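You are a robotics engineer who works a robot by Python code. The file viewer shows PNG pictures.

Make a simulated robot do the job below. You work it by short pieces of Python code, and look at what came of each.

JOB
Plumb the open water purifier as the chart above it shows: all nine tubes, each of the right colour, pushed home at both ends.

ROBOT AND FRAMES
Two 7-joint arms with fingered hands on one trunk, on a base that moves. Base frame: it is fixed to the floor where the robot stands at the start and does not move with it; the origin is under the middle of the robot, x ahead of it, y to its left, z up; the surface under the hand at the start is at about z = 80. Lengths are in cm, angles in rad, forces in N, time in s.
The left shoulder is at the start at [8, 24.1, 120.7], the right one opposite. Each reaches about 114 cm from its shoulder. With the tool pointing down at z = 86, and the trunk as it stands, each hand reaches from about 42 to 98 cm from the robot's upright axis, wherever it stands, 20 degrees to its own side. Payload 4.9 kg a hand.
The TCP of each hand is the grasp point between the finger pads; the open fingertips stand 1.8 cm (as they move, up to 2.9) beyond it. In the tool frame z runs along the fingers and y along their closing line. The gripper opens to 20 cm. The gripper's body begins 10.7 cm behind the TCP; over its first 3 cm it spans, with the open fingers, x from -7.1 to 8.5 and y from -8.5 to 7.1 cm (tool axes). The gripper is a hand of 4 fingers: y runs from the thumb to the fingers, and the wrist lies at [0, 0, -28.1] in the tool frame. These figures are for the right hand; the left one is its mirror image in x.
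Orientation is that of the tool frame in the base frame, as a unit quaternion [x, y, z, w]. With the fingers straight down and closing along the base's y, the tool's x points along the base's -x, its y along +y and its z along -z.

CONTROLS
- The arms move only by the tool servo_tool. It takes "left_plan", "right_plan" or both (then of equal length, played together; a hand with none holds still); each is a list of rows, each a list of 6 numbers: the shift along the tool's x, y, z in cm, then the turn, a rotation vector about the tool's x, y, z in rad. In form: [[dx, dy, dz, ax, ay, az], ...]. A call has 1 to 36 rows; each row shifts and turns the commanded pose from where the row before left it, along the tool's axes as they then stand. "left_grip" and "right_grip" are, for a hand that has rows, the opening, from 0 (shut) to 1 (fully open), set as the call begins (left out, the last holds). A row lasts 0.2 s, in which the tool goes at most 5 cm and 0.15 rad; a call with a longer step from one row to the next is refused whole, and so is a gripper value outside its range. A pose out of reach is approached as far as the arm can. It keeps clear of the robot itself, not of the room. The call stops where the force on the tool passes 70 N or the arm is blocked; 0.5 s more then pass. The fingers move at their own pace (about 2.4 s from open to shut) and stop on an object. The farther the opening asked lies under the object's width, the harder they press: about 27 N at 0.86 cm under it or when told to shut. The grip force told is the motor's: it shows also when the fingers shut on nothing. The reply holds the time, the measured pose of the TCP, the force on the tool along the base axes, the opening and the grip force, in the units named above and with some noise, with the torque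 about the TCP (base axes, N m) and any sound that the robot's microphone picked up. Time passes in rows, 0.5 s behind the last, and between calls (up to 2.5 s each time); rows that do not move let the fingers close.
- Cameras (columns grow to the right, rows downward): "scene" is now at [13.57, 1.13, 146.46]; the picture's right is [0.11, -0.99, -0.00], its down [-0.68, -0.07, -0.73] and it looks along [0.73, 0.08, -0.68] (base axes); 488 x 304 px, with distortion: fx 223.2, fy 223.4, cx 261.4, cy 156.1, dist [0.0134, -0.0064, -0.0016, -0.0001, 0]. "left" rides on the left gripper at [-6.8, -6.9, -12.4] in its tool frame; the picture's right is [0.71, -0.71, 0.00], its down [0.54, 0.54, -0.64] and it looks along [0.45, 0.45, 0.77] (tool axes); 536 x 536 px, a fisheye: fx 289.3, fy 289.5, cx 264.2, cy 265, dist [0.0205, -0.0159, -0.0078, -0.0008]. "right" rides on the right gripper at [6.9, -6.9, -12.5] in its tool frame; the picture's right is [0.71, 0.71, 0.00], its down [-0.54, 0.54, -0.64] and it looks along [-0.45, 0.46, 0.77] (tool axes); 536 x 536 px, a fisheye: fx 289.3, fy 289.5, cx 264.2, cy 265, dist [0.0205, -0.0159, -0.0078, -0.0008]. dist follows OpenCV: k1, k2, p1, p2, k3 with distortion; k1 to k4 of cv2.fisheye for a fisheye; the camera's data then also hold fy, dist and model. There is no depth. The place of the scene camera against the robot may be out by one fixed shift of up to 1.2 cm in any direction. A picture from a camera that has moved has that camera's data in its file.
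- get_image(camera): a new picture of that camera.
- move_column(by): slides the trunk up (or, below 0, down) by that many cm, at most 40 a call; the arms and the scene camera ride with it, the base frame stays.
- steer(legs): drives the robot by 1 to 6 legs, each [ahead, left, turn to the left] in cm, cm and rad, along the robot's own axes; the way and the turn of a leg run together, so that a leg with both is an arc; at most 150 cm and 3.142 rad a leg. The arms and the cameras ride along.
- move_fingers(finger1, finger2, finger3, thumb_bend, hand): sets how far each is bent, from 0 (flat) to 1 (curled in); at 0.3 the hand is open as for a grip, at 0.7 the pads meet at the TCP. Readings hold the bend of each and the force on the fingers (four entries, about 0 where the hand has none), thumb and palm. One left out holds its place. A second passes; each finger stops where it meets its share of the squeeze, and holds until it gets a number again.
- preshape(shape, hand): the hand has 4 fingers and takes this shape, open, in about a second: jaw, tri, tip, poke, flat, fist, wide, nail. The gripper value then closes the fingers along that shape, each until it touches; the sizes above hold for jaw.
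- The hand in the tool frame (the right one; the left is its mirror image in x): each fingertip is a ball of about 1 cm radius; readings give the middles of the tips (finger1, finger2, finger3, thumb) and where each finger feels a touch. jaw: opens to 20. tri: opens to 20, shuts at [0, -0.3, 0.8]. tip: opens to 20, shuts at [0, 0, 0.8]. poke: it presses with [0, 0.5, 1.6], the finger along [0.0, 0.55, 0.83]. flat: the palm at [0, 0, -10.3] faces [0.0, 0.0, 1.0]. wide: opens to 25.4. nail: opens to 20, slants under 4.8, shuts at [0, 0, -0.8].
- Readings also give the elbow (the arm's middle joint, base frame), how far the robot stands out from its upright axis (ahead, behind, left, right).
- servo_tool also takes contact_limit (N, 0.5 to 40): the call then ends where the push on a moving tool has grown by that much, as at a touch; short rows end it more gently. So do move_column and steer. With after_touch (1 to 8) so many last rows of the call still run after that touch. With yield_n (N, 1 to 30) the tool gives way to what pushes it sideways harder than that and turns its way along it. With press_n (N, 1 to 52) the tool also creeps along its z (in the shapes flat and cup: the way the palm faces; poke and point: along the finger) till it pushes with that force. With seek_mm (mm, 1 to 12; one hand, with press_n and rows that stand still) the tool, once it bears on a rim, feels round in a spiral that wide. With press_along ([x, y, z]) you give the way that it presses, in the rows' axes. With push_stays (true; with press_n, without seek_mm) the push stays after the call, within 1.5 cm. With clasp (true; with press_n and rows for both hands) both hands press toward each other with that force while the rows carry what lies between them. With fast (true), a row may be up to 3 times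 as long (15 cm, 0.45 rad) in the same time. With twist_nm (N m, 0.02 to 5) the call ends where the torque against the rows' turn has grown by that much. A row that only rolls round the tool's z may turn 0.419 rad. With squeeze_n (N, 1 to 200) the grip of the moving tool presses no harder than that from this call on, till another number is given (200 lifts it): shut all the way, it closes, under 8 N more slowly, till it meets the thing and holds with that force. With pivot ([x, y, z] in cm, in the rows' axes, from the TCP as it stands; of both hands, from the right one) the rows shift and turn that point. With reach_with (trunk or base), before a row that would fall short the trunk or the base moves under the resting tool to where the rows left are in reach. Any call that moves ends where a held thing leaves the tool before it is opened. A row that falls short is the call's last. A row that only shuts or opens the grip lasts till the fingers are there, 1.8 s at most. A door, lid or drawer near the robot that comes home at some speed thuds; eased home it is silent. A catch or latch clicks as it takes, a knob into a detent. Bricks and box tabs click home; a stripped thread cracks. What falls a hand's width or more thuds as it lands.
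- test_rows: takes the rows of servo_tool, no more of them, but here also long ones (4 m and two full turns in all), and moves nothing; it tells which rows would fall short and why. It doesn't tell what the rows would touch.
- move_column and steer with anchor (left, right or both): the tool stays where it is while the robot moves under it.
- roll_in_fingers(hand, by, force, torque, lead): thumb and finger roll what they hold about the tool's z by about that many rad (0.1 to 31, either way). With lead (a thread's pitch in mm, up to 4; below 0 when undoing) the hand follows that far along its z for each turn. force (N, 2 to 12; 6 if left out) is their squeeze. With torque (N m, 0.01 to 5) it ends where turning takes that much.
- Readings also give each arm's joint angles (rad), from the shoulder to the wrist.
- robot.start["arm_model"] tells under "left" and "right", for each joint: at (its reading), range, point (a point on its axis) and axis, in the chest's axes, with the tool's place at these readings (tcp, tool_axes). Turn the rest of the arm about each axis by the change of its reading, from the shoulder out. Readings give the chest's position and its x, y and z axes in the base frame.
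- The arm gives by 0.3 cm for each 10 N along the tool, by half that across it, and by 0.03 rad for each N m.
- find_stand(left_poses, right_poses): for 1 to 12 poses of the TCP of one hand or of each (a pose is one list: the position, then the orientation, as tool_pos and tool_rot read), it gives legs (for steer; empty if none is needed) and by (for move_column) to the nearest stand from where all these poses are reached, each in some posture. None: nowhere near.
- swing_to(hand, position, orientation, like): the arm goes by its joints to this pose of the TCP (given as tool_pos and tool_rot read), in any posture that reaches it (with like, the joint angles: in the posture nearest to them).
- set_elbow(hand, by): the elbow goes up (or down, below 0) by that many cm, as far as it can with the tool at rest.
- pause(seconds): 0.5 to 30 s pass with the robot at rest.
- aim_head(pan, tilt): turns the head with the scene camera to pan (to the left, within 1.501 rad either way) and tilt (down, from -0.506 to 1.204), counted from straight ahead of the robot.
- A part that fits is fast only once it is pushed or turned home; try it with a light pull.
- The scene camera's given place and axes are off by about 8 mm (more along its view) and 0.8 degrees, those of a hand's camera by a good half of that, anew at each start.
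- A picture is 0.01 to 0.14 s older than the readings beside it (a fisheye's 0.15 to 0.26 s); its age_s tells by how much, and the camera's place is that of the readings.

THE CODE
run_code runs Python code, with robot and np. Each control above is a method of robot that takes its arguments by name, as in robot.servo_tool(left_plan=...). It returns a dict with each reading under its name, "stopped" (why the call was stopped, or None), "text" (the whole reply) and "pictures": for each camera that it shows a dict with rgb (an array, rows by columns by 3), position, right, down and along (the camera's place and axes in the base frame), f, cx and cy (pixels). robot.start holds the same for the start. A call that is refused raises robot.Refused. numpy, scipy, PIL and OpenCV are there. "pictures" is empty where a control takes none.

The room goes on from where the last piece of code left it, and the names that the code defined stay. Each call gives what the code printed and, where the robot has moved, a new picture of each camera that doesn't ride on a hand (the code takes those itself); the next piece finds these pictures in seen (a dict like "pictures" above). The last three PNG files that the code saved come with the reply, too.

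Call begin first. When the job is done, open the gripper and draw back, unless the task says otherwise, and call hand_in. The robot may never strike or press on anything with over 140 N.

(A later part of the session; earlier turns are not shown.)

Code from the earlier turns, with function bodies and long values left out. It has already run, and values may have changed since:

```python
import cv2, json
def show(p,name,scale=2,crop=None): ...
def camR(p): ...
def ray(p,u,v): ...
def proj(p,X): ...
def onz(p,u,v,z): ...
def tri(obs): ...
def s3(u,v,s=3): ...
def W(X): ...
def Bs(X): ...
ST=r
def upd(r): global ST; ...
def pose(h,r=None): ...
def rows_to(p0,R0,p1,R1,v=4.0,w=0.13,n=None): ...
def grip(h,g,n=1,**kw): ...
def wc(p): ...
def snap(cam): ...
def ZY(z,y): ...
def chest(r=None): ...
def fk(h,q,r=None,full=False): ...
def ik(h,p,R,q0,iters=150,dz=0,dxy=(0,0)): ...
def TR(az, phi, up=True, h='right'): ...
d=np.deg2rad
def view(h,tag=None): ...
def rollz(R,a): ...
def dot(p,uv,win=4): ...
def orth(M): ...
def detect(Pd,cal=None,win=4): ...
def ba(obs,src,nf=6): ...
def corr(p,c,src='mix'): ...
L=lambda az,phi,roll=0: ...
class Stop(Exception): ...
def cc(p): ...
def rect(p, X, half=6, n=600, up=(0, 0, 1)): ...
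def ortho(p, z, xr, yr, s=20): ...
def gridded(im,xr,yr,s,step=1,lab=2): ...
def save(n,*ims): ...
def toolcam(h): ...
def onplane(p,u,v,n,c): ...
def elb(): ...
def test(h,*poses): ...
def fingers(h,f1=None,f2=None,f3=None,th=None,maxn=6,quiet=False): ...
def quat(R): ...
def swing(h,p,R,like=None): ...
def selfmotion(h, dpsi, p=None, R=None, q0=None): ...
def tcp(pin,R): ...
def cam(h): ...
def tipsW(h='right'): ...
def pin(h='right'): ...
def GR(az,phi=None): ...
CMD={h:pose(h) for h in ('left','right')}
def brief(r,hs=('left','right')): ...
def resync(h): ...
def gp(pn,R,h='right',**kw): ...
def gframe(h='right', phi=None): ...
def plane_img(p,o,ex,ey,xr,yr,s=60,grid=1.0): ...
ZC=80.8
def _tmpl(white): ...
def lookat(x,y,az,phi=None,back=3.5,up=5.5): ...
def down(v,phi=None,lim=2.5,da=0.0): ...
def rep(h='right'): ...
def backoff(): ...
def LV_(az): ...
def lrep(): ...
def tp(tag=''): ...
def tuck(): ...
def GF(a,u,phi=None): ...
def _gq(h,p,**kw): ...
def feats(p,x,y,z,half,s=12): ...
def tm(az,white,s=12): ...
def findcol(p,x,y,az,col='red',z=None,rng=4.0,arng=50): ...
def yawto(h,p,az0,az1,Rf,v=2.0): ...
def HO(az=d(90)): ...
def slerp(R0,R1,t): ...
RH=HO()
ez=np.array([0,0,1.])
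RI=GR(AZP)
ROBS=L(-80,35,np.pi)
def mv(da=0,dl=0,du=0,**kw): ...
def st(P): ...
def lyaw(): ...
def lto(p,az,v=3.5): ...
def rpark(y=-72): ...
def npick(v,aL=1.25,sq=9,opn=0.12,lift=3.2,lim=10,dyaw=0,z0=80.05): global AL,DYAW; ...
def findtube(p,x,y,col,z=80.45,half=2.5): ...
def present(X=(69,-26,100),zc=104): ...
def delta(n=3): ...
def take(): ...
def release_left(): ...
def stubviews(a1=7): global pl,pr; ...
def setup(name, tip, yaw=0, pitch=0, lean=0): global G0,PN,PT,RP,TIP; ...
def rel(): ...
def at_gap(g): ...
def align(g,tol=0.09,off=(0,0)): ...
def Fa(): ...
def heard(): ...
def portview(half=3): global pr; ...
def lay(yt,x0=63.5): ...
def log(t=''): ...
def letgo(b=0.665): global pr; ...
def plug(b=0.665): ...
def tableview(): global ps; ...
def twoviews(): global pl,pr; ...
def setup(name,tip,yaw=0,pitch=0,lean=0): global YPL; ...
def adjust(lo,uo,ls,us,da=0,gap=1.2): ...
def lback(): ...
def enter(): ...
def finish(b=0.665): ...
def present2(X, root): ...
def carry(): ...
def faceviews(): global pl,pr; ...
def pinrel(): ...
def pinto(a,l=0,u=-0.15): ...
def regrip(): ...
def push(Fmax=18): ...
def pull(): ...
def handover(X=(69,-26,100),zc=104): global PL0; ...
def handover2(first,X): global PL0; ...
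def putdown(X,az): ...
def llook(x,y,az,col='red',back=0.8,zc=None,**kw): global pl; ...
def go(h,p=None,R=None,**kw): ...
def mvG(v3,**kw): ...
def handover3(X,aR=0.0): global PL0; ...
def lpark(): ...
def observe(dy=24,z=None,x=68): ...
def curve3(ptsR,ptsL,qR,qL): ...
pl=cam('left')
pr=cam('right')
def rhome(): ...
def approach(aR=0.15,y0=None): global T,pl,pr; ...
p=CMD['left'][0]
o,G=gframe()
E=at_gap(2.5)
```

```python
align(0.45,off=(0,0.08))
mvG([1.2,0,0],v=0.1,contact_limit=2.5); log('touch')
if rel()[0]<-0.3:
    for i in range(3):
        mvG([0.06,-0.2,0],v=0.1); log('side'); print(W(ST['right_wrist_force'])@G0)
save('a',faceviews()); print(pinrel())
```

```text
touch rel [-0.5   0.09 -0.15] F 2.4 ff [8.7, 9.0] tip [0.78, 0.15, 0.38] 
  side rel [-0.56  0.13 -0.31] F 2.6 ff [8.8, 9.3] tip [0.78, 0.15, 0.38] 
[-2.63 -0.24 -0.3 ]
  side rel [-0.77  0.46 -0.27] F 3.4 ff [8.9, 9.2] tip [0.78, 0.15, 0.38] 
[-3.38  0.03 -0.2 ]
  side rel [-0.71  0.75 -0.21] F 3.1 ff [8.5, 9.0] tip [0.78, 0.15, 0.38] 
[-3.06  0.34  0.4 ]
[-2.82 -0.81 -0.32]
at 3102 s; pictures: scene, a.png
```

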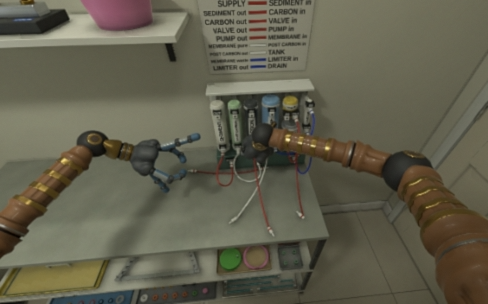

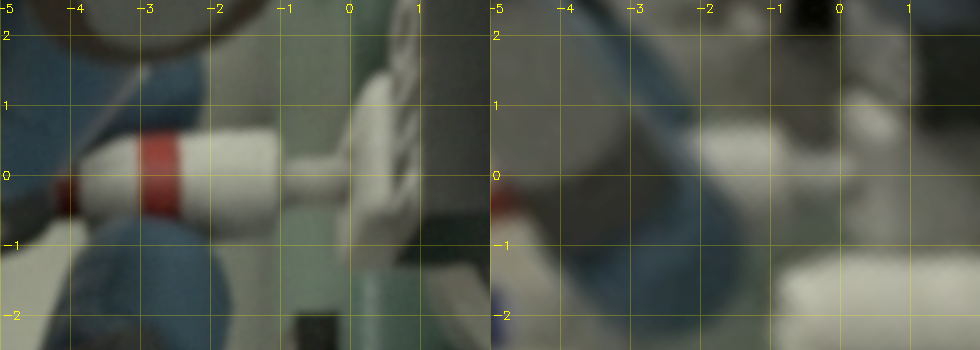

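```python
mvG([0,0.05,0.05],v=0.1)
i1=finish(); save('a',i1); save('b',cv2.resize(pr['rgb'],(720,720)))
```

```text
push rel [-2.6   0.54 -0.34] F 11.5 ff [12.0, 9.7] tip [0.63, 0.66, 0.25] ['heard: snap']
  pull rel [-1.78  0.71 -0.19] F -5.5 ff [6.3, 8.4] tip [0.77, -0.07, 0.31]
at 3132 s; pictures: scene, a.png, b.png
```

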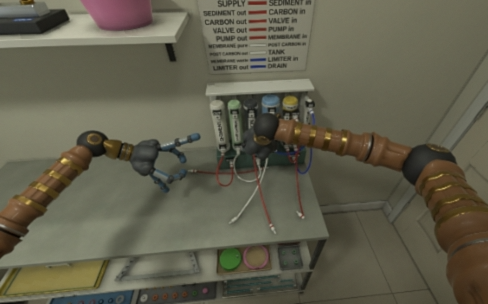

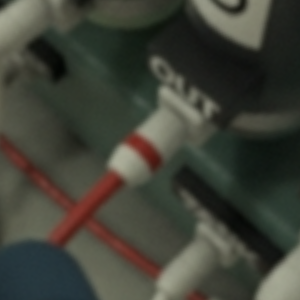

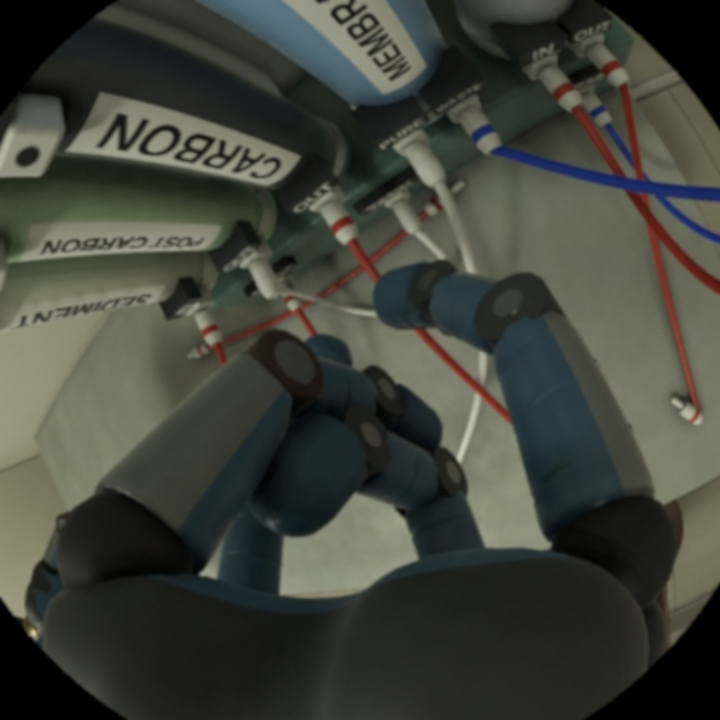

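```python
rhome(); lback(); print(CMD['left'][0])
ps=snap('scene'); A=onz(ps,273,229,ZC); print(A)
lto([56,-15,106],d(140)); lto([55,-33,102],d(195))
v,s,im=llook(A[0],A[1],d(195),'red',arng=40); save('a',im); save('b',cv2.resize(pl['rgb'],(720,720)))
```

```text
[ 59.87   3.89 108.1 ]
[ 56.42 -35.37  80.8 ]
collar at 55.10 -33.82 heading 202.0 score 0.82
at 3189 s; pictures: scene, a.png, b.png
```

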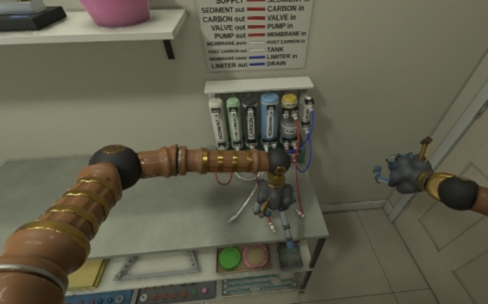

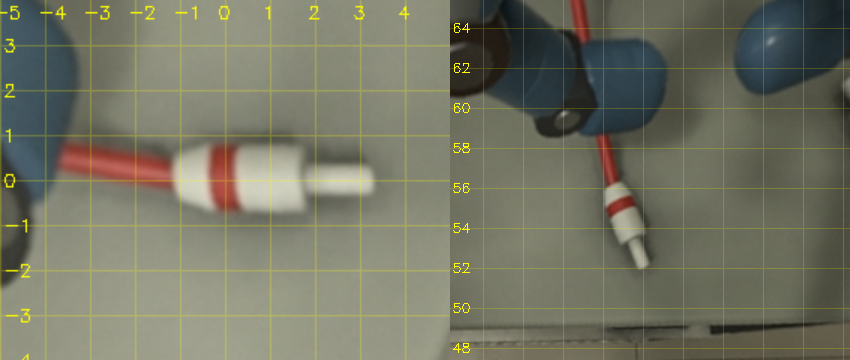

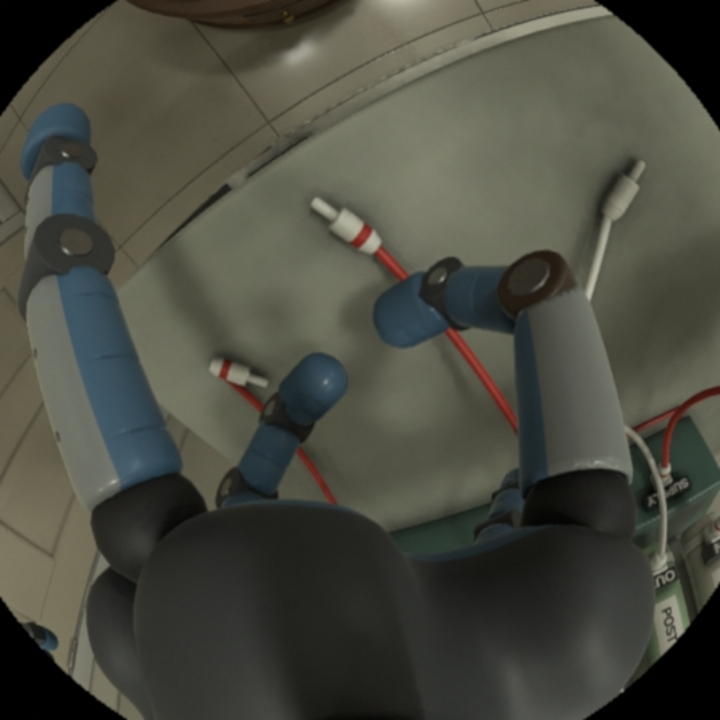

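```python
npick(v,aL=1.25,dyaw=d(-17))
go('left',[57.5,-33.5,90],v=1.5,quiet=True,contact_limit=5)
lto([62,-29,96],d(125),v=1.5); lrep()
pl=cam('left'); save('a',cv2.resize(pl['rgb'],(720,720)))
o_,R_=pose('left'); a_=np.array([np.cos(lyaw()),np.sin(lyaw()),0]); save('b',plane_img(pl,o_+[0,0,0.7],a_,np.cross(ez,a_),(-4,4),(-3,3),s=60))
```

```text
L tcp [ 53.65 -34.25  80.11] tips [ 0.01  2.14 -0.8 ] [ 0.06 -2.26 -0.79] w 2.51 touch [[-0.03, 2.26, 0.08], [0.01, -2.16, 0.1]] ff [0.1, 0.9, 0.1, 0.0] F [ 0.51 -0.06  3.  ]
 L tcp [ 53.92 -34.1   80.25] tips [-0.04  2.24 -0.81] [ 0.01 -2.21 -0.76] w 2.31 touch [[-0.05, 2.22, 0.18], [0.0, -2.18, 0.16]] ff [0.0, 0.7, 0.0, 0.0] F [-0.57  0.19  1.6 ]
 L tcp [ 53.95 -34.08  80.24] tips [-0.12  1.33 -0.97] [ 0.06 -1.5  -0.92] w 1.2 touch [[-0.26, 0.69, -0.68], [13.84, -0.02, 0.18], [0.09, -0.74, -0.87]] ff [0.0, 5.5, 1.9, 0.0] F [ 0.7  -0.13  2.  ]
 L tcp [ 53.86 -34.36  83.42] tips [-0.12  1.33 -0.97] [ 0.06 -1.5  -0.92] w 1.2 touch [[-0.18, 0.71, -0.75], [0.09, -0.7, -0.81]] ff [0.0, 5.9, 0.0, 0.0] F [-0.16  0.16  0.7 ]
 AL 1.16
 L tcp [ 61.84 -29.11  95.96] tips [-0.03  1.4  -0.92] [ 0.02 -1.39 -0.89] w 1.15 touch [[-0.07, 0.67, -0.58], [0.11, -0.68, -0.8]] ff [0.0, 6.3, 0.0, 0.0] F [-0.19 -0.25  0.1 ]
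at 3211 s; pictures: scene, a.png, b.png
```

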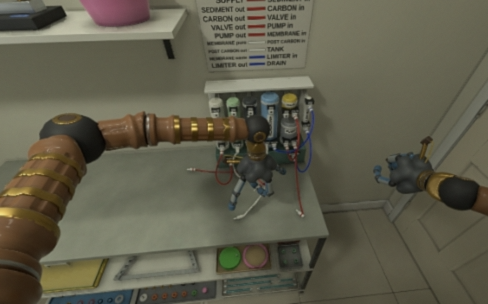

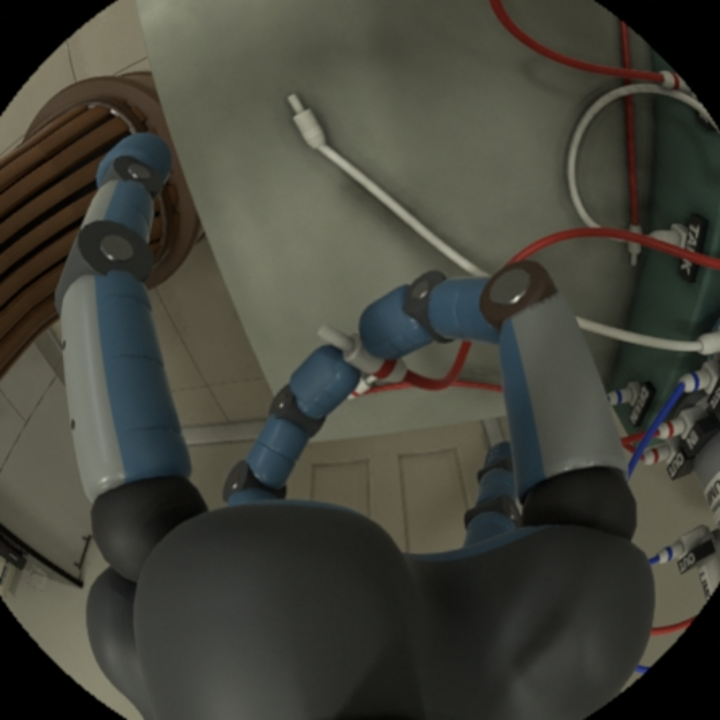

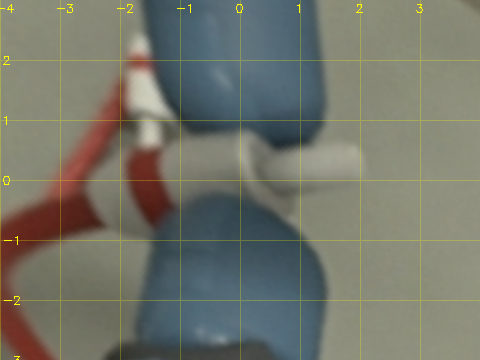

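```python
DYAW=d(-7); handover3((65,-24,100)); save('a',cv2.resize(pr['rgb'],(720,720)))
```

```text
L tcp [ 65.07 -24.22  99.92] tips [-0.03  1.4  -0.92] [ 0.02 -1.39 -0.89] w 1.09 touch [[-0.1, 0.66, -0.75], [0.17, -0.69, -0.83]] ff [0.0, 6.4, 0.0, 0.1] F [-1.14 -0.57 -0.4 ]
 delta(a,u) [-0.06  0.06] sep 3.03 pin-left [-0.02 -1.32  0.69] [4.8, 0.0, 5.5]
 delta [ 0. -0.] sep 2.80 [8.2, 0.0, 8.2]
at 3257 s; pictures: scene, b.png, a.png
```

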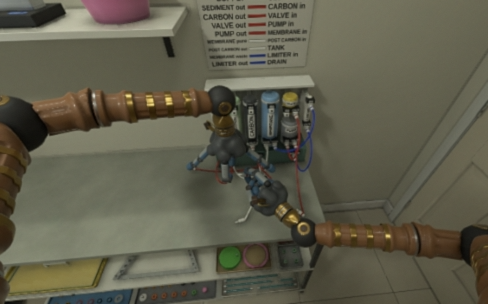

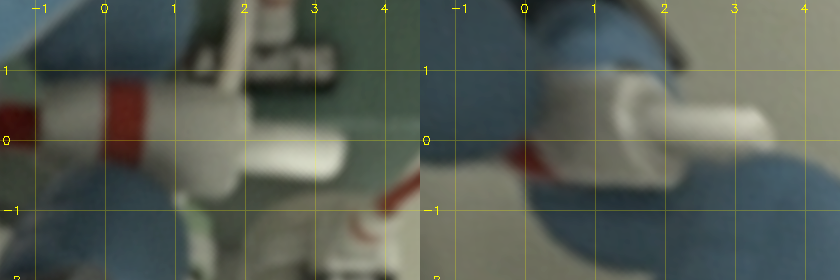

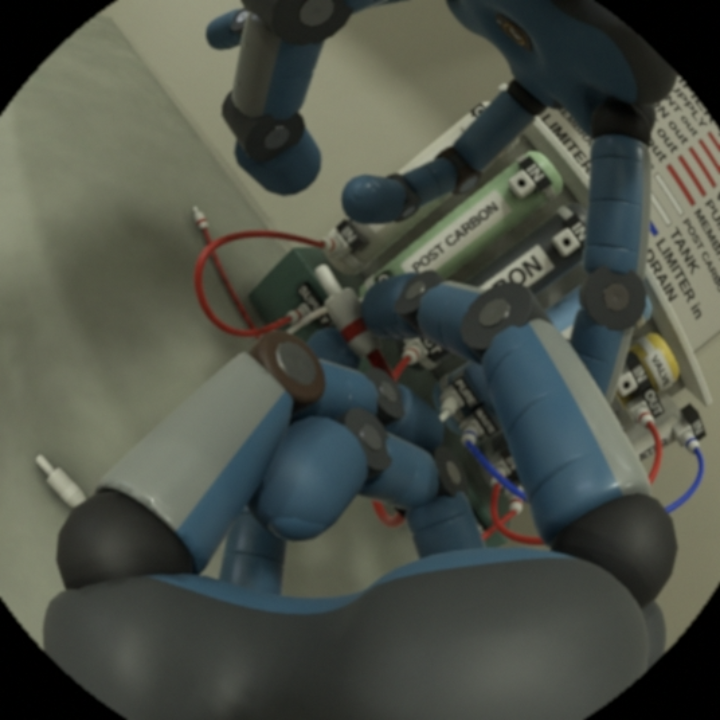

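```python
lpark(); setup('VALVi',[3.42,-0.21,0.02],yaw=-5,pitch=-5,lean=28)
E=at_gap(4.0); print(E)
gp([67,-31,106],slerp(CMD['right'][1],RP,0.5),v=1.2,w=0.1,quiet=True,contact_limit=6); gp([73,-38,111.5],RP,v=1.2,w=0.1,quiet=True,contact_limit=6); gp(E,RP,v=1.0,quiet=True,contact_limit=6); gp(at_gap(1.2),RP,v=0.8,quiet=True,contact_limit=6); align(1.2); log('carried')
observe(dy=27,x=70,z=114)
save('a',twoviews()); save('b',cv2.resize(pl['rgb'],(720,720)),cv2.resize(pr['rgb'],(720,720))); print(delta(2)); elb()
```

```text
[ 80.55 -43.3  110.04]
  carried rel [ 1.1   0.04 -0.09] F 0.0 ff [8.1, 8.2] tip [1.44, -0.05, 0.67] 
rel [ 1.1   0.03 -0.08] camL [-11.68  36.16  25.31] camR [-5.59 -6.99 14.49]
(array([-0.07, -0.04]), np.float64(2.8))
elbows [ 33.01  31.04 122.57] [ 44.3  -69.8  124.18] q [0.969, 1.211, -1.4, 1.791, 1.857, -1.049, -2.325] [0.597, 1.255, -1.436, 1.787, 0.492, -1.724, -2.414]
at 3297 s; pictures: scene, a.png, b.png
```

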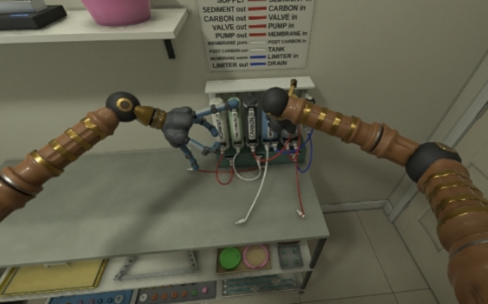

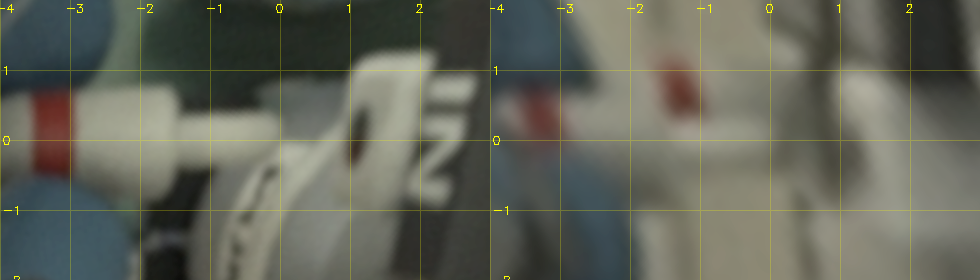

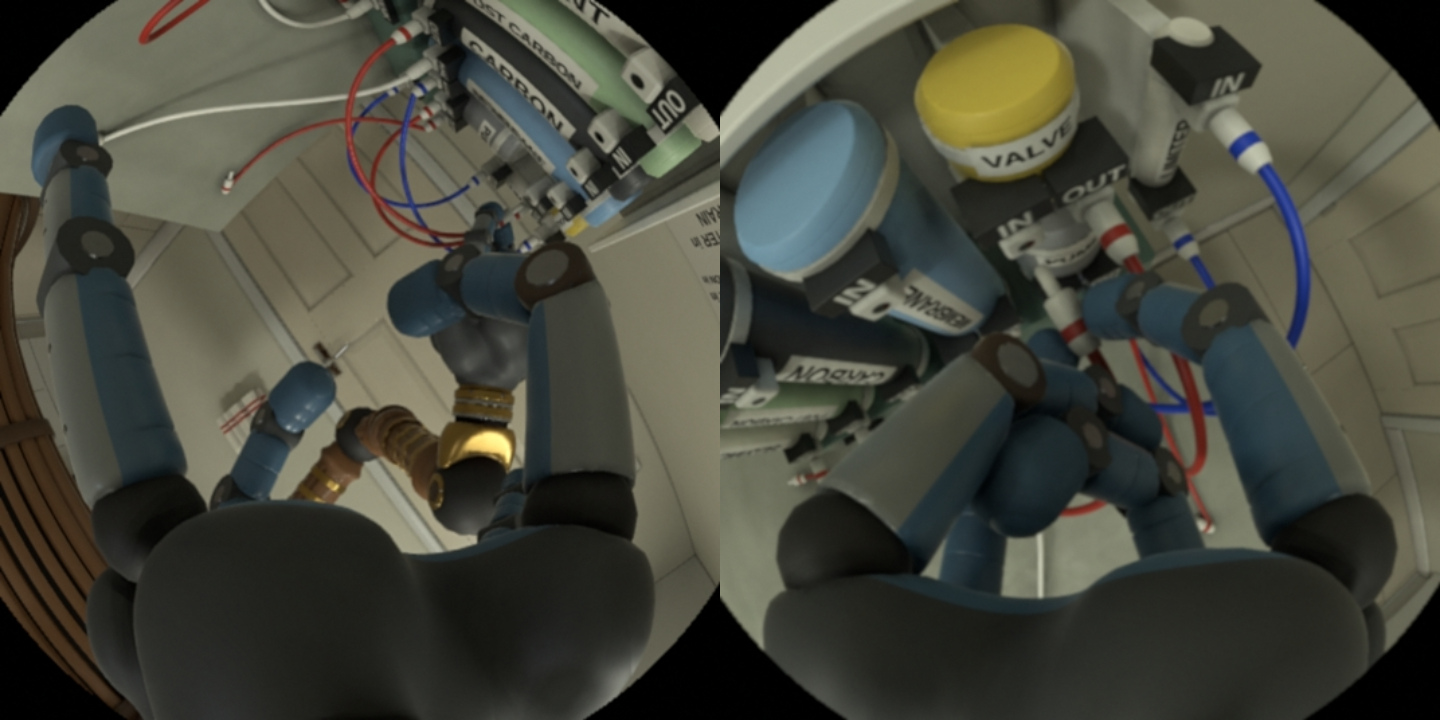

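```python
i1=plug(); save('a',i1); save('b',cv2.resize(pr['rgb'],(720,720)))
```

```text
touch rel [-0.51 -0.05  0.08] F 2.2 ff [8.2, 8.6] tip [1.44, -0.05, 0.67] 
  push rel [-1.31  0.04 -0.04] F 9.1 ff [9.9, 11.1] tip [1.31, 0.27, 0.55] 
Traceback (most recent call last):
  File "code172", line 2, in <module>
    i1=plug(); save('a',i1); save('b',cv2.resize(pr['rgb'],(720,720)))
  File "code68", line 33, in plug
    if not push(): save('a',portview()); raise Stop('no snap')
                                         ^^^^^^^^^^^^^^^^^^^^^
Stop: no snap
at 3305 s; pictures: scene, a.png
```

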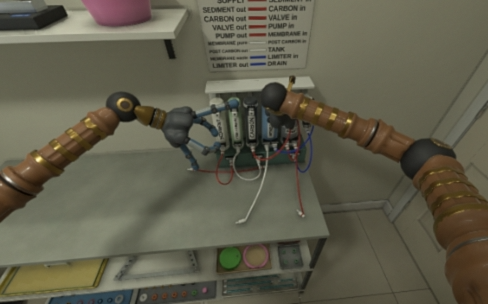

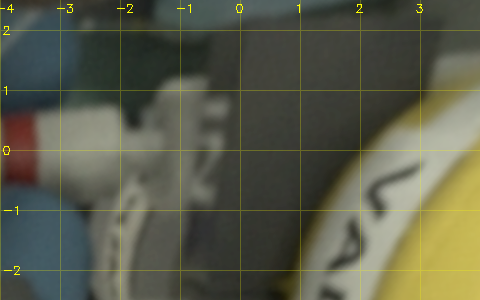

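```python
print(pinrel(),W(ST['right_wrist_force'])@G0)
mvG([0.2,0,0.05],v=0.1); log('p'); mvG([0.15,0,0.03],v=0.1); log('p')
i1=finish(); save('a',i1); save('b',cv2.resize(pr['rgb'],(720,720)))
```

```text
[-2.09 -0.13 -0.27] [-8.61  1.04  1.12]
  p rel [-1.45  0.07 -0.17] F 11.4 ff [11.1, 11.1] tip [1.29, 0.41, 0.59] 
  p rel [-1.38  0.   -0.21] F 12.5 ff [11.5, 11.2] tip [1.31, 0.56, 0.56] 
  push rel [-2.51 -0.04 -0.18] F 11.6 ff [10.2, 12.0] tip [1.3, 0.55, 0.54] ['heard: snap']
  pull rel [-1.76  0.09  0.08] F -4.7 ff [7.1, 8.5] tip [1.3, -0.08, 0.54]
at 3325 s; pictures: scene, a.png, b.png
```

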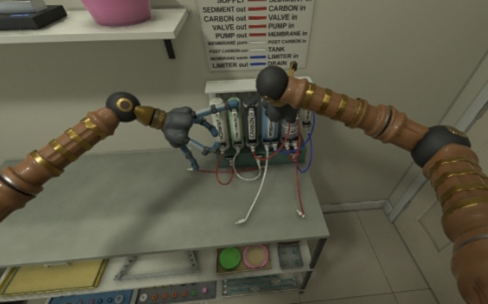

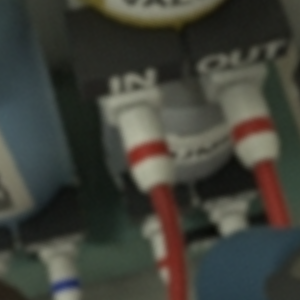

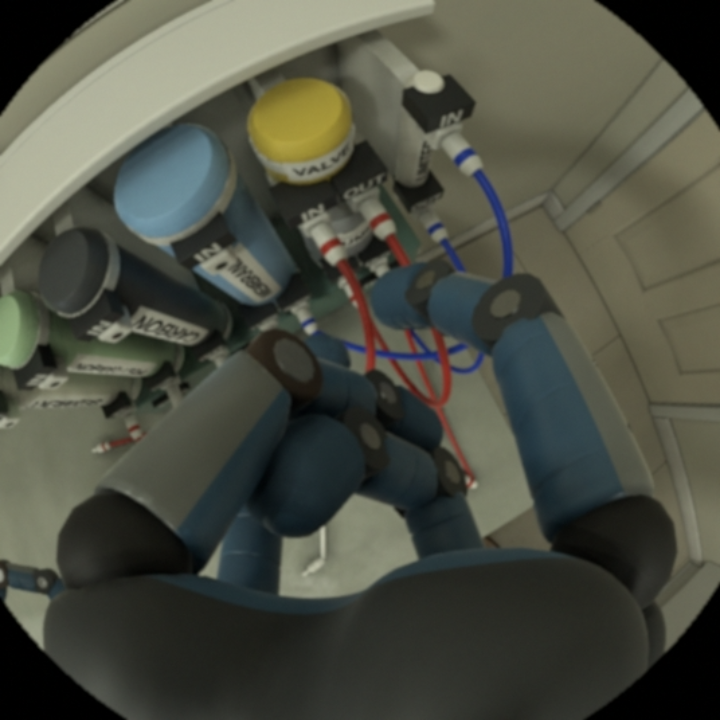

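```python
rhome(); rpark(-82); lback(); print(CMD['left'][0])
lto([56,-30,106],d(80)); lto([56,-46,100],d(50))
go('left',[57,-47,92],LV_(d(45)),quiet=True,left_grip=0.125,v=1.0,contact_limit=4); pl=cam('left')
v,s,im=findcol(pl,58.7,-47.1,d(32),'red',arng=30,rng=3)
xr=(48,72); yr=(-56,-32)
save('a',gridded(ortho(pl,ZC,xr,yr,30),xr,yr,30,step=2,lab=2),cv2.resize(pl['rgb'],(720,720))); save('b',cv2.resize(im,(600,480)))
```

```text
[ 59.9   -9.93 119.1 ]
collar at 58.72 -46.93 heading 34.0 score 0.75
at 3382 s; pictures: scene, a.png, b.png
```

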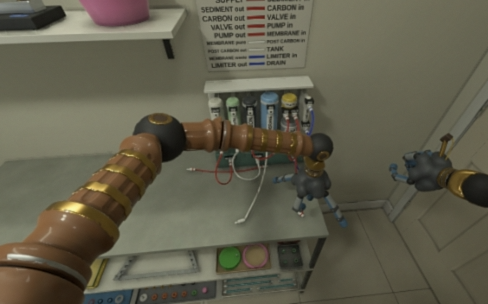

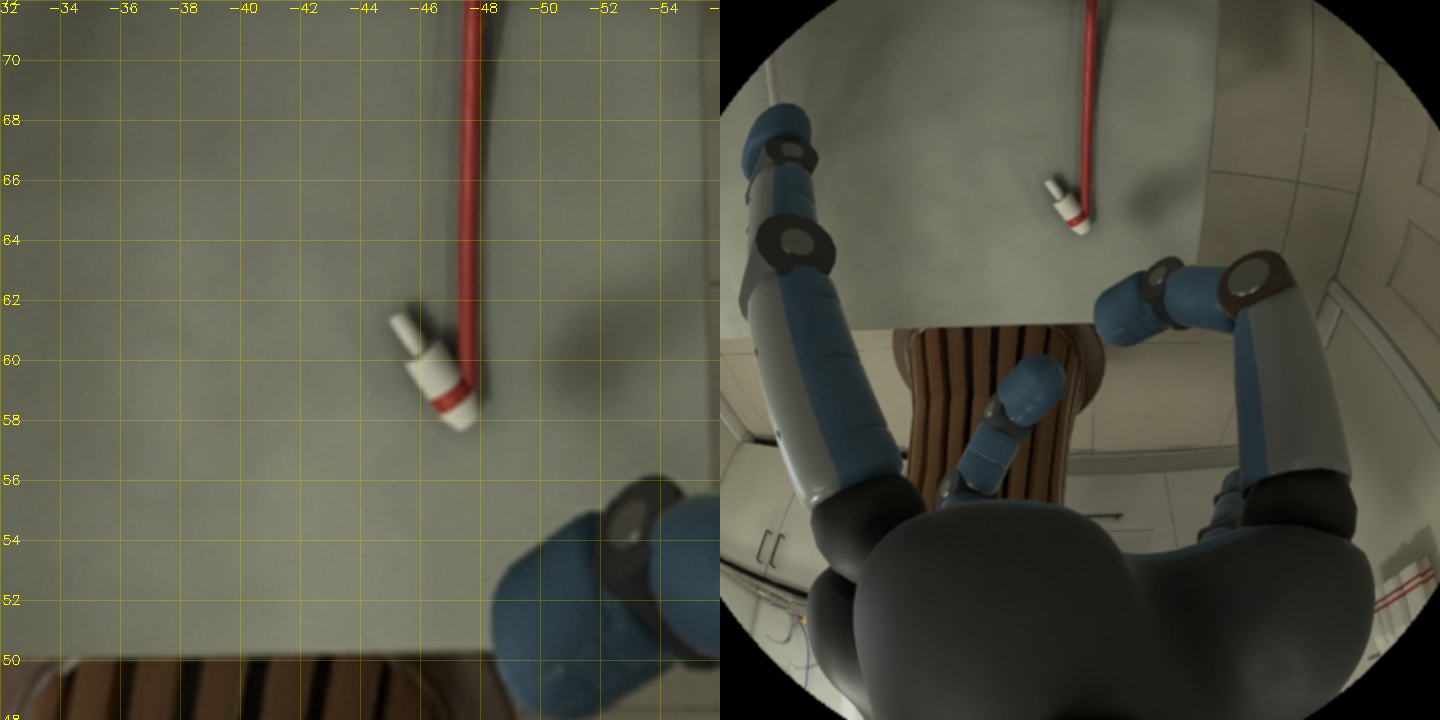

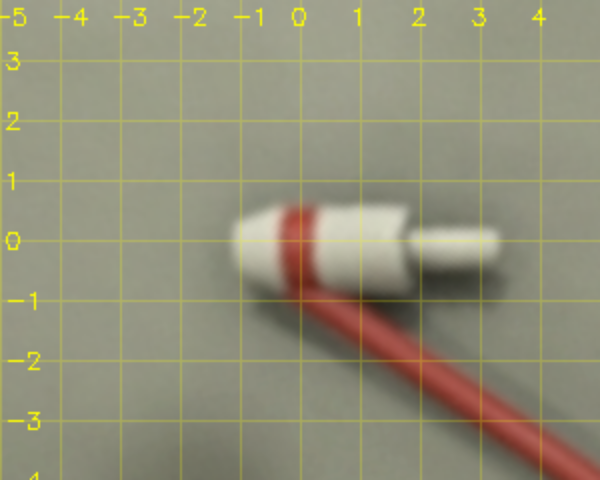

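```python
a=np.array([np.cos(v[2]),np.sin(v[2]),0]); l=np.cross(ez,a); X=np.array([v[0],v[1],0])+2.75*a+0.1*l; R=LV_(v[2]+d(6))
go('left',X+[0,0,84],R,quiet=True,left_grip=0.065,contact_limit=4,v=1.5); go('left',X+[0,0,82],v=0.6,quiet=True,contact_limit=4); lrep()
_gq('left',X+[0,0,80.25],v=0.15,contact_limit=6); lrep()
upd(robot.servo_tool(left_plan=[[0]*6]*4,left_grip=0,squeeze_n=7)); lrep()
go('left',CMD['left'][0]+[0,0,0.9],v=0.4,quiet=True,contact_limit=4); lrep()
pl=cam('left'); save('a',cv2.resize(pl['rgb'],(720,720)))
```

```text
L tcp [ 60.89 -45.27  82.18] tips [-0.01  1.62 -0.77] [ 0.05 -1.55 -0.79] w 1.35 touch [] ff [0.0, 0.0, 0.0, 0.0] F [ 0.13 -0.25 -0.4 ]
 L tcp [ 61.04 -45.31  80.28] tips [-0.01  1.62 -0.77] [ 0.05 -1.55 -0.79] w 1.35 touch [] ff [0.1, 0.0, 0.0, 0.0] F [ 0.   -0.63  1.3 ]
 L tcp [ 61.03 -45.35  80.72] tips [-0.01  0.9  -0.68] [ 0.05 -0.84 -0.61] w 0.01 touch [[-13.01, 0.01, 0.77], [0.06, 0.29, 0.03], [13.39, 0.07, 0.44], [0.02, -0.15, -0.04]] ff [3.4, 6.7, 2.4, 0.0] F [-0.76  0.25  5.6 ]
 L tcp [ 60.98 -45.28  81.21] tips [-0.01  0.9  -0.68] [ 0.05 -0.84 -0.61] w 0.01 touch [[-12.17, -0.05, 1.4], [0.15, 0.33, -0.03], [-0.09, -0.22, 0.02]] ff [0.5, 6.7, 0.1, 0.0] F [ 0.6   1.17 -0.2 ]
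at 3395 s; pictures: scene, a.png
```

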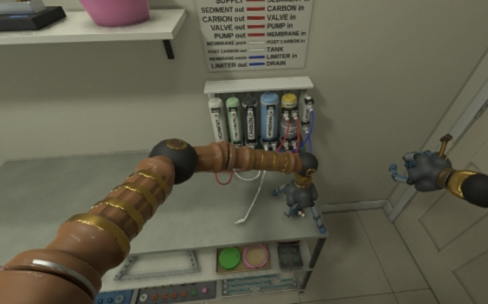

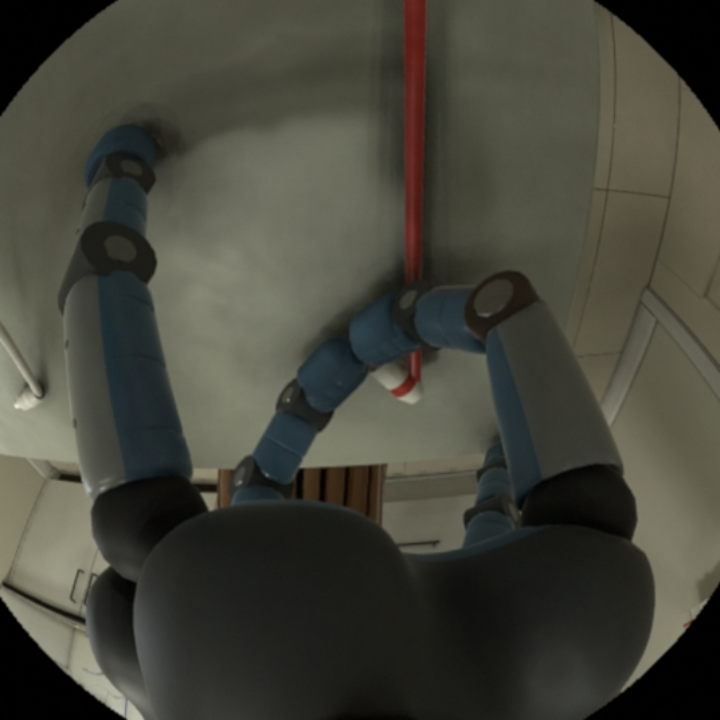

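```python
go('left',CMD['left'][0]+[0,0,0.8],v=0.4,quiet=True,contact_limit=4)
lto([59.8,-42.5,82],d(75),v=0.5); lto([58,-39.5,82],d(112),v=0.5); lrep()
_gq('left',[58,-39.5,81.2],v=0.3,contact_limit=3); grip('left',0.125,2)
go('left',CMD['left'][0]+[0,0,6],v=1,quiet=True,contact_limit=4)
v,s,im=llook(59,-42,d(110),'red',arng=45); save('a',im)
```

```text
L tcp [ 58.   -39.56  81.85] tips [-0.01  0.9  -0.68] [ 0.05 -0.84 -0.61] w 0.01 touch [[0.11, 0.36, 0.0], [-0.05, -0.22, 0.04]] ff [0.0, 6.8, 0.0, 0.0] F [-0.19  0.38 -1.3 ]
collar at 58.83 -42.31 heading 110.0 score 0.81
at 3408 s; pictures: scene, a.png
```

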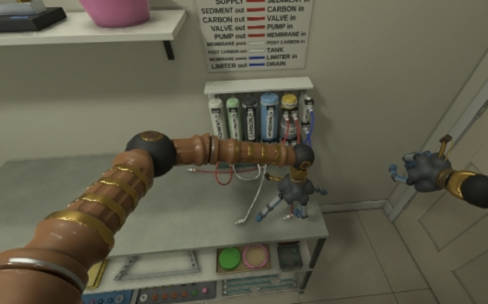

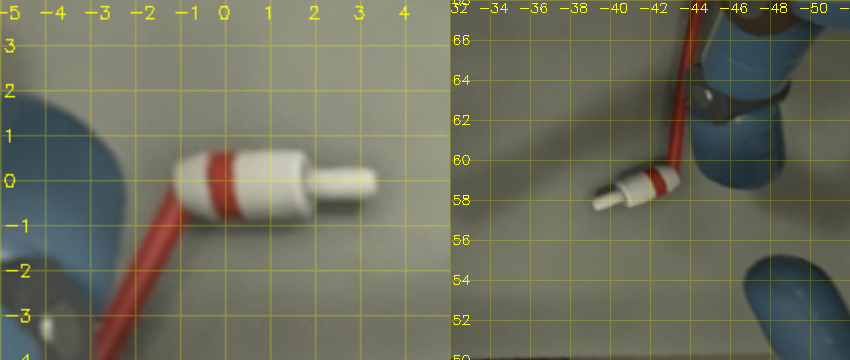

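```python
npick(v,aL=1.25)
go('left',[61,-34,87],v=1.0,quiet=True,contact_limit=5); lto([63.5,-32,94],d(95),v=1.0); lrep()
handover3((65,-32,99)); save('a',cv2.resize(pr['rgb'],(720,720)),cv2.resize(pl['rgb'],(720,720)))
```

```text
L tcp [ 58.59 -41.09  80.11] tips [ 0.05  2.19 -0.81] [ 0.01 -2.32 -0.78] w 2.47 touch [[0.02, 2.18, 0.11], [0.04, -2.27, 0.09]] ff [0.1, 0.3, 0.0, 0.0] F [0.12 1.01 2.4 ]
 L tcp [ 58.62 -41.13  80.08] tips [ 0.01  1.43 -1.03] [ 0.01 -1.48 -0.92] w 1.27 touch [[-13.82, 0.11, 0.14], [0.11, 0.77, -0.77], [13.91, 0.07, 0.14], [0.01, -0.6, -0.83]] ff [1.6, 5.8, 1.8, 0.0] F [0.09 0.6  3.  ]
 L tcp [ 58.47 -41.08  83.2 ] tips [-0.05  1.48 -0.88] [ 0.01 -1.48 -0.92] w 1.13 touch [[-0.05, 0.68, -0.87], [-0.06, -0.67, -0.78]] ff [0.0, 6.4, 0.1, 0.0] F [-1.61  0.22 -0.7 ]
 AL 1.18
 L tcp [ 63.45 -31.83  93.9 ] tips [-0.05  1.48 -0.88] [ 0.01 -1.48 -0.92] w 1.16 touch [[0.19, 0.69, -0.73], [0.0, -0.58, -0.85]] ff [0.0, 6.8, 0.0, 0.0] F [-0.25 -0.13 -0.7 ]
 L tcp [ 64.95 -32.04  99.  ] tips [-0.05  1.48 -0.88] [ 0.01 -1.48 -0.92] w 1.16 touch [[0.12, 0.77, -0.81], [0.0, -0.48, -0.75]] ff [0.0, 6.8, 0.1, 0.0] F [ 0.44  0.7  -0.2 ]
 delta(a,u) [0.06 0.  ] sep 2.79 pin-left [-0.07 -1.08  0.59] [4.9, 0.1, 5.3]
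 delta [0.06 0.06] sep 2.79 [9.2, 0.1, 9.4]
at 3466 s; pictures: scene, b.png, a.png
```

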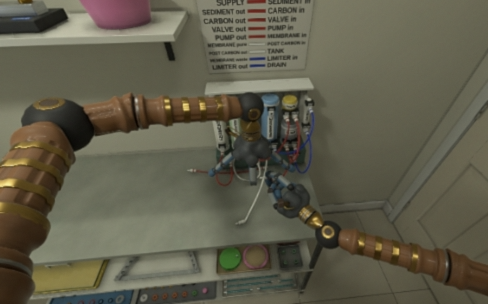

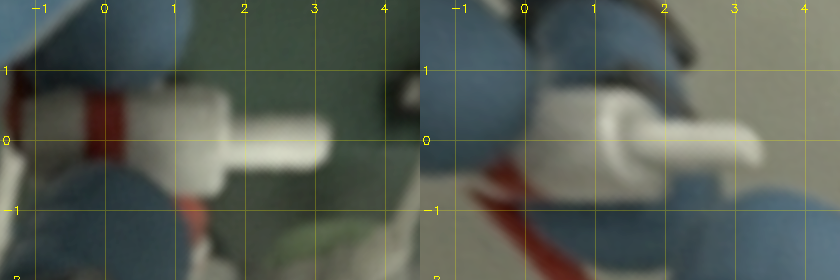

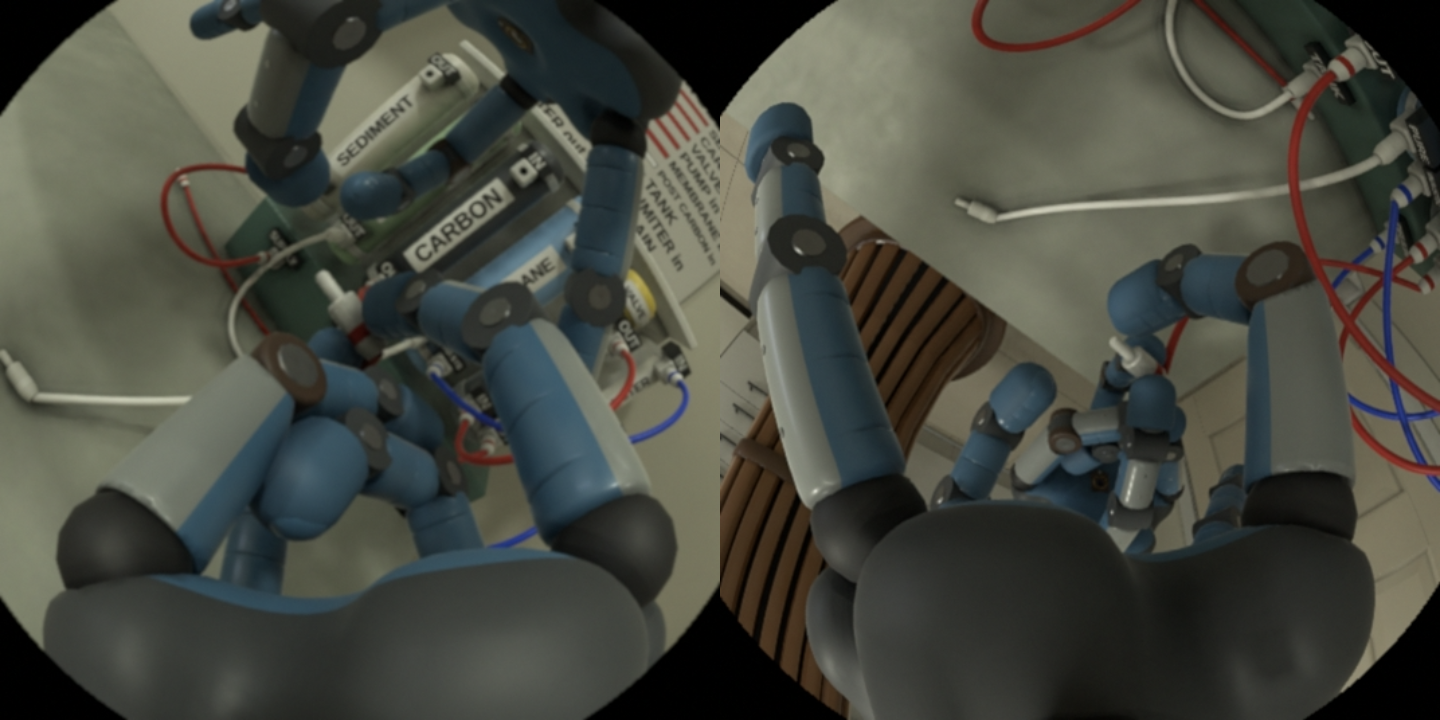

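```python
lpark(); setup('MEMi',[3.22,-0.01,-0.09],yaw=-2,pitch=-3,lean=5)
E=at_gap(4.0); print(E)
gp([68,-35,106],slerp(CMD['right'][1],RP,0.55),v=1.0,w=0.1,contact_limit=6); gp([75,-36,112],RP,v=1.0,w=0.1,contact_limit=6); gp(E,RP,v=1.0,contact_limit=6); gp(at_gap(1.2),RP,v=0.8,quiet=True,contact_limit=6); align(1.2); log('carried')
observe(dy=27,x=70,z=117)
save('a',twoviews()); save('b',cv2.resize(pl['rgb'],(720,720)),cv2.resize(pr['rgb'],(720,720))); print(delta(2)); elb()
```

```text
[ 80.61 -36.8  112.5 ]
R pin=[ 68.11 -35.16 106.04] z=[ 0.92  0.07 -0.39] F=[0.25 0.13 0.5 ] ff=[9.0, 0.1, 9.2, 0.0] el=[ 31. -77. 113.]  
R pin=[ 74.97 -35.83 111.81] z=[ 0.6  -0.04 -0.8 ] F=[ 1.17  0.03 -0.3 ] ff=[9.0, 0.0, 9.1, 0.1] el=[ 40. -66. 113.]  
R pin=[ 80.53 -36.8  112.53] z=[ 0.6  -0.04 -0.8 ] F=[ 0.   -0.32  0.4 ] ff=[9.0, 0.0, 9.2, 0.1] el=[ 42. -66. 116.]  
  carried rel [ 1.27 -0.03 -0.07] F 0.7 ff [9.0, 9.2] tip [1.41, 0.02, 0.71] 
rel [ 1.25 -0.05 -0.07] camL [-11.43  42.95   9.56] camR [-5.4  -6.97 14.73]
(array([ 0.02, -0.04]), np.float64(2.79))
elbows [ 30.35  33.53 124.27] [ 42.7  -64.61 116.43] q [1.051, 1.237, -1.368, 1.765, 1.948, -1.122, -2.41] [0.494, 1.018, -1.068, 1.787, 0.48, -1.723, -2.414]
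at 3508 s; pictures: scene, a.png, b.png
```

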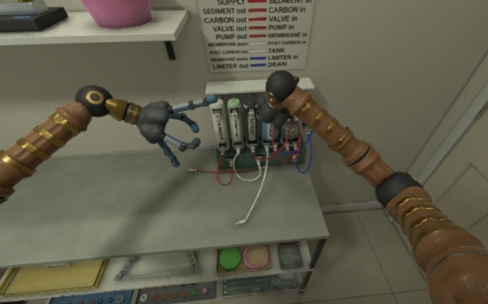

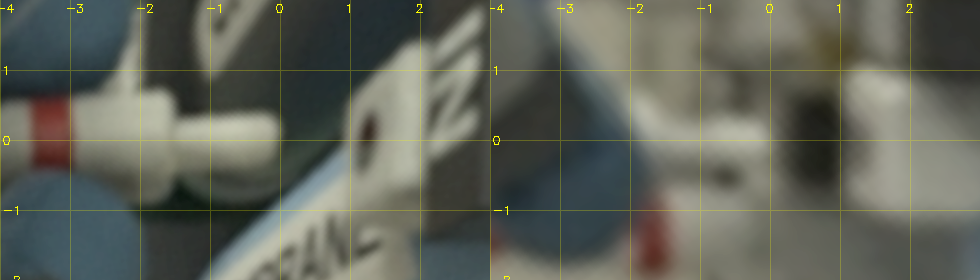

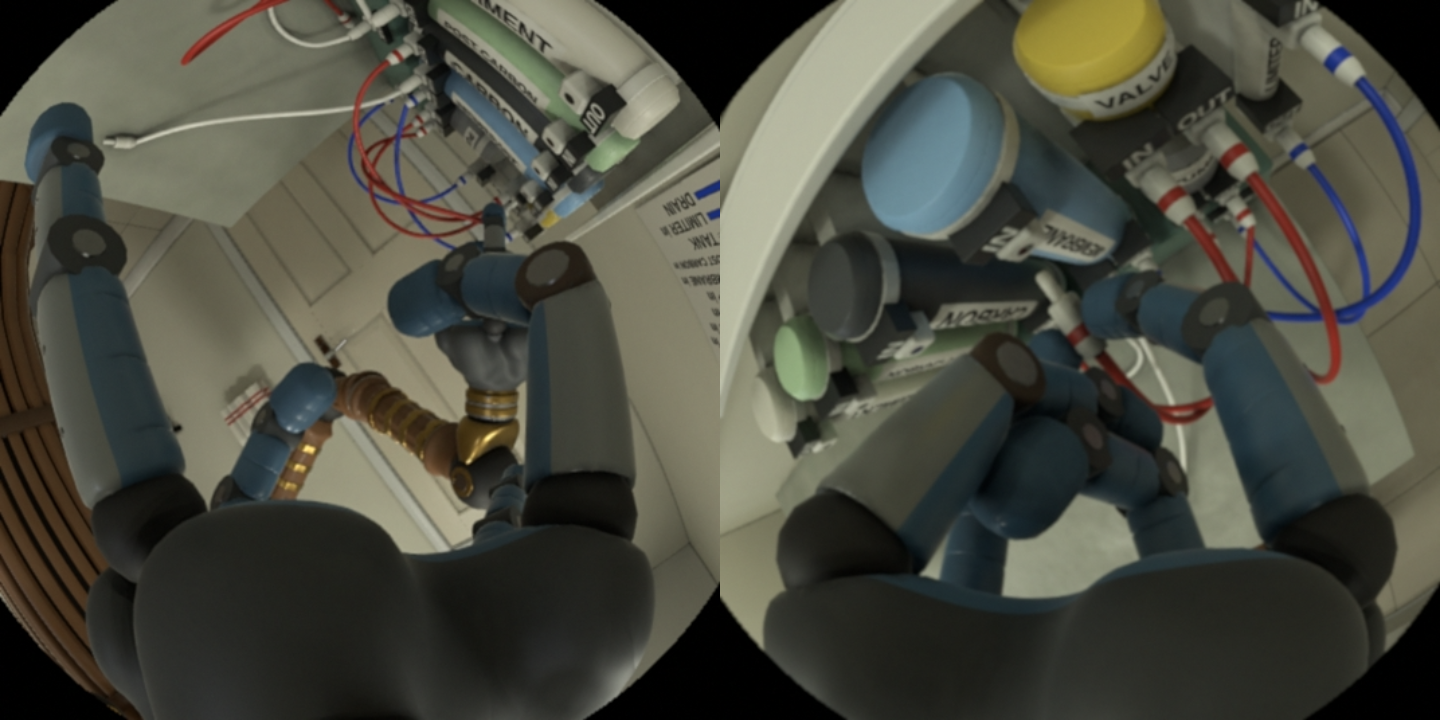

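```python
def push(Fmax=18):
    if any('snap' in h for h in heard()): return True
    for att in range(2):
        for i in range(16):
            F=Fa(); mvG([0.2,0,0.03 if F>3 else 0],v=0.1)
            if heard() or Fa()>Fmax or pinrel()[0]>-0.55 or (Fa()>10 and rel()[0]>-1.15 and att==0): break
        log('push')
        if any('snap' in h for h in heard()): return True
        if pinrel()[0]<-1.6 or att==1: return False
        regrip()
i1=plug(); save('a',i1); save('b',cv2.resize(pr['rgb'],(720,720)))
```

```text
touch rel [-0.63 -0.23  0.03] F 1.8 ff [9.7, 9.4] tip [1.38, 0.15, 0.6] 
  push rel [-2.12 -0.19 -0.32] F 10.1 ff [11.3, 11.3] tip [1.44, 0.43, 0.6] ['heard: snap']
  pull rel [-1.4  -0.1  -0.09] F -6.5 ff [6.8, 8.1] tip [1.35, -0.31, 0.62]
at 3535 s; pictures: scene, a.png, b.png
```

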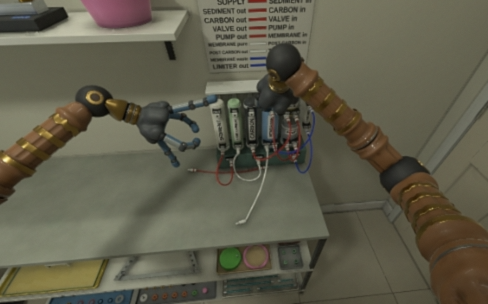

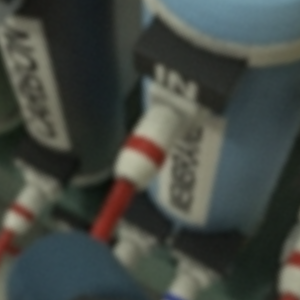

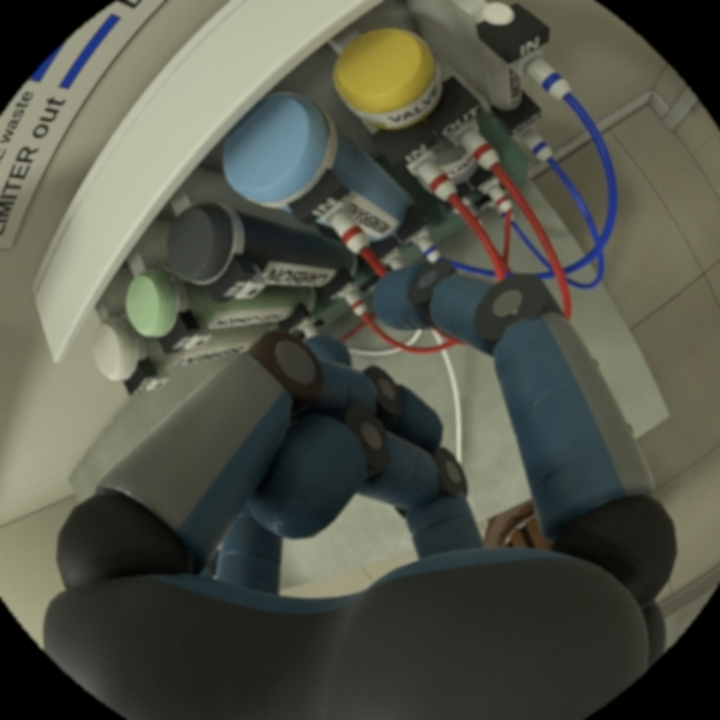

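```python
rhome(); lback(); print(CMD['left'][0])
ps=snap('scene'); A=onz(ps,241,222,ZC); print(A)
lto([56,-18,103],d(115))
v,s,im=llook(A[0],A[1]+1,d(118),'white',arng=45); save('a',im); save('b',cv2.resize(pl['rgb'],(720,720)))
```

```text
[ 59.96  -3.61 121.87]
[ 60.39 -22.65  80.8 ]
collar at 57.93 -22.35 heading 105.0 score 0.83
at 3587 s; pictures: scene, a.png, b.png
```

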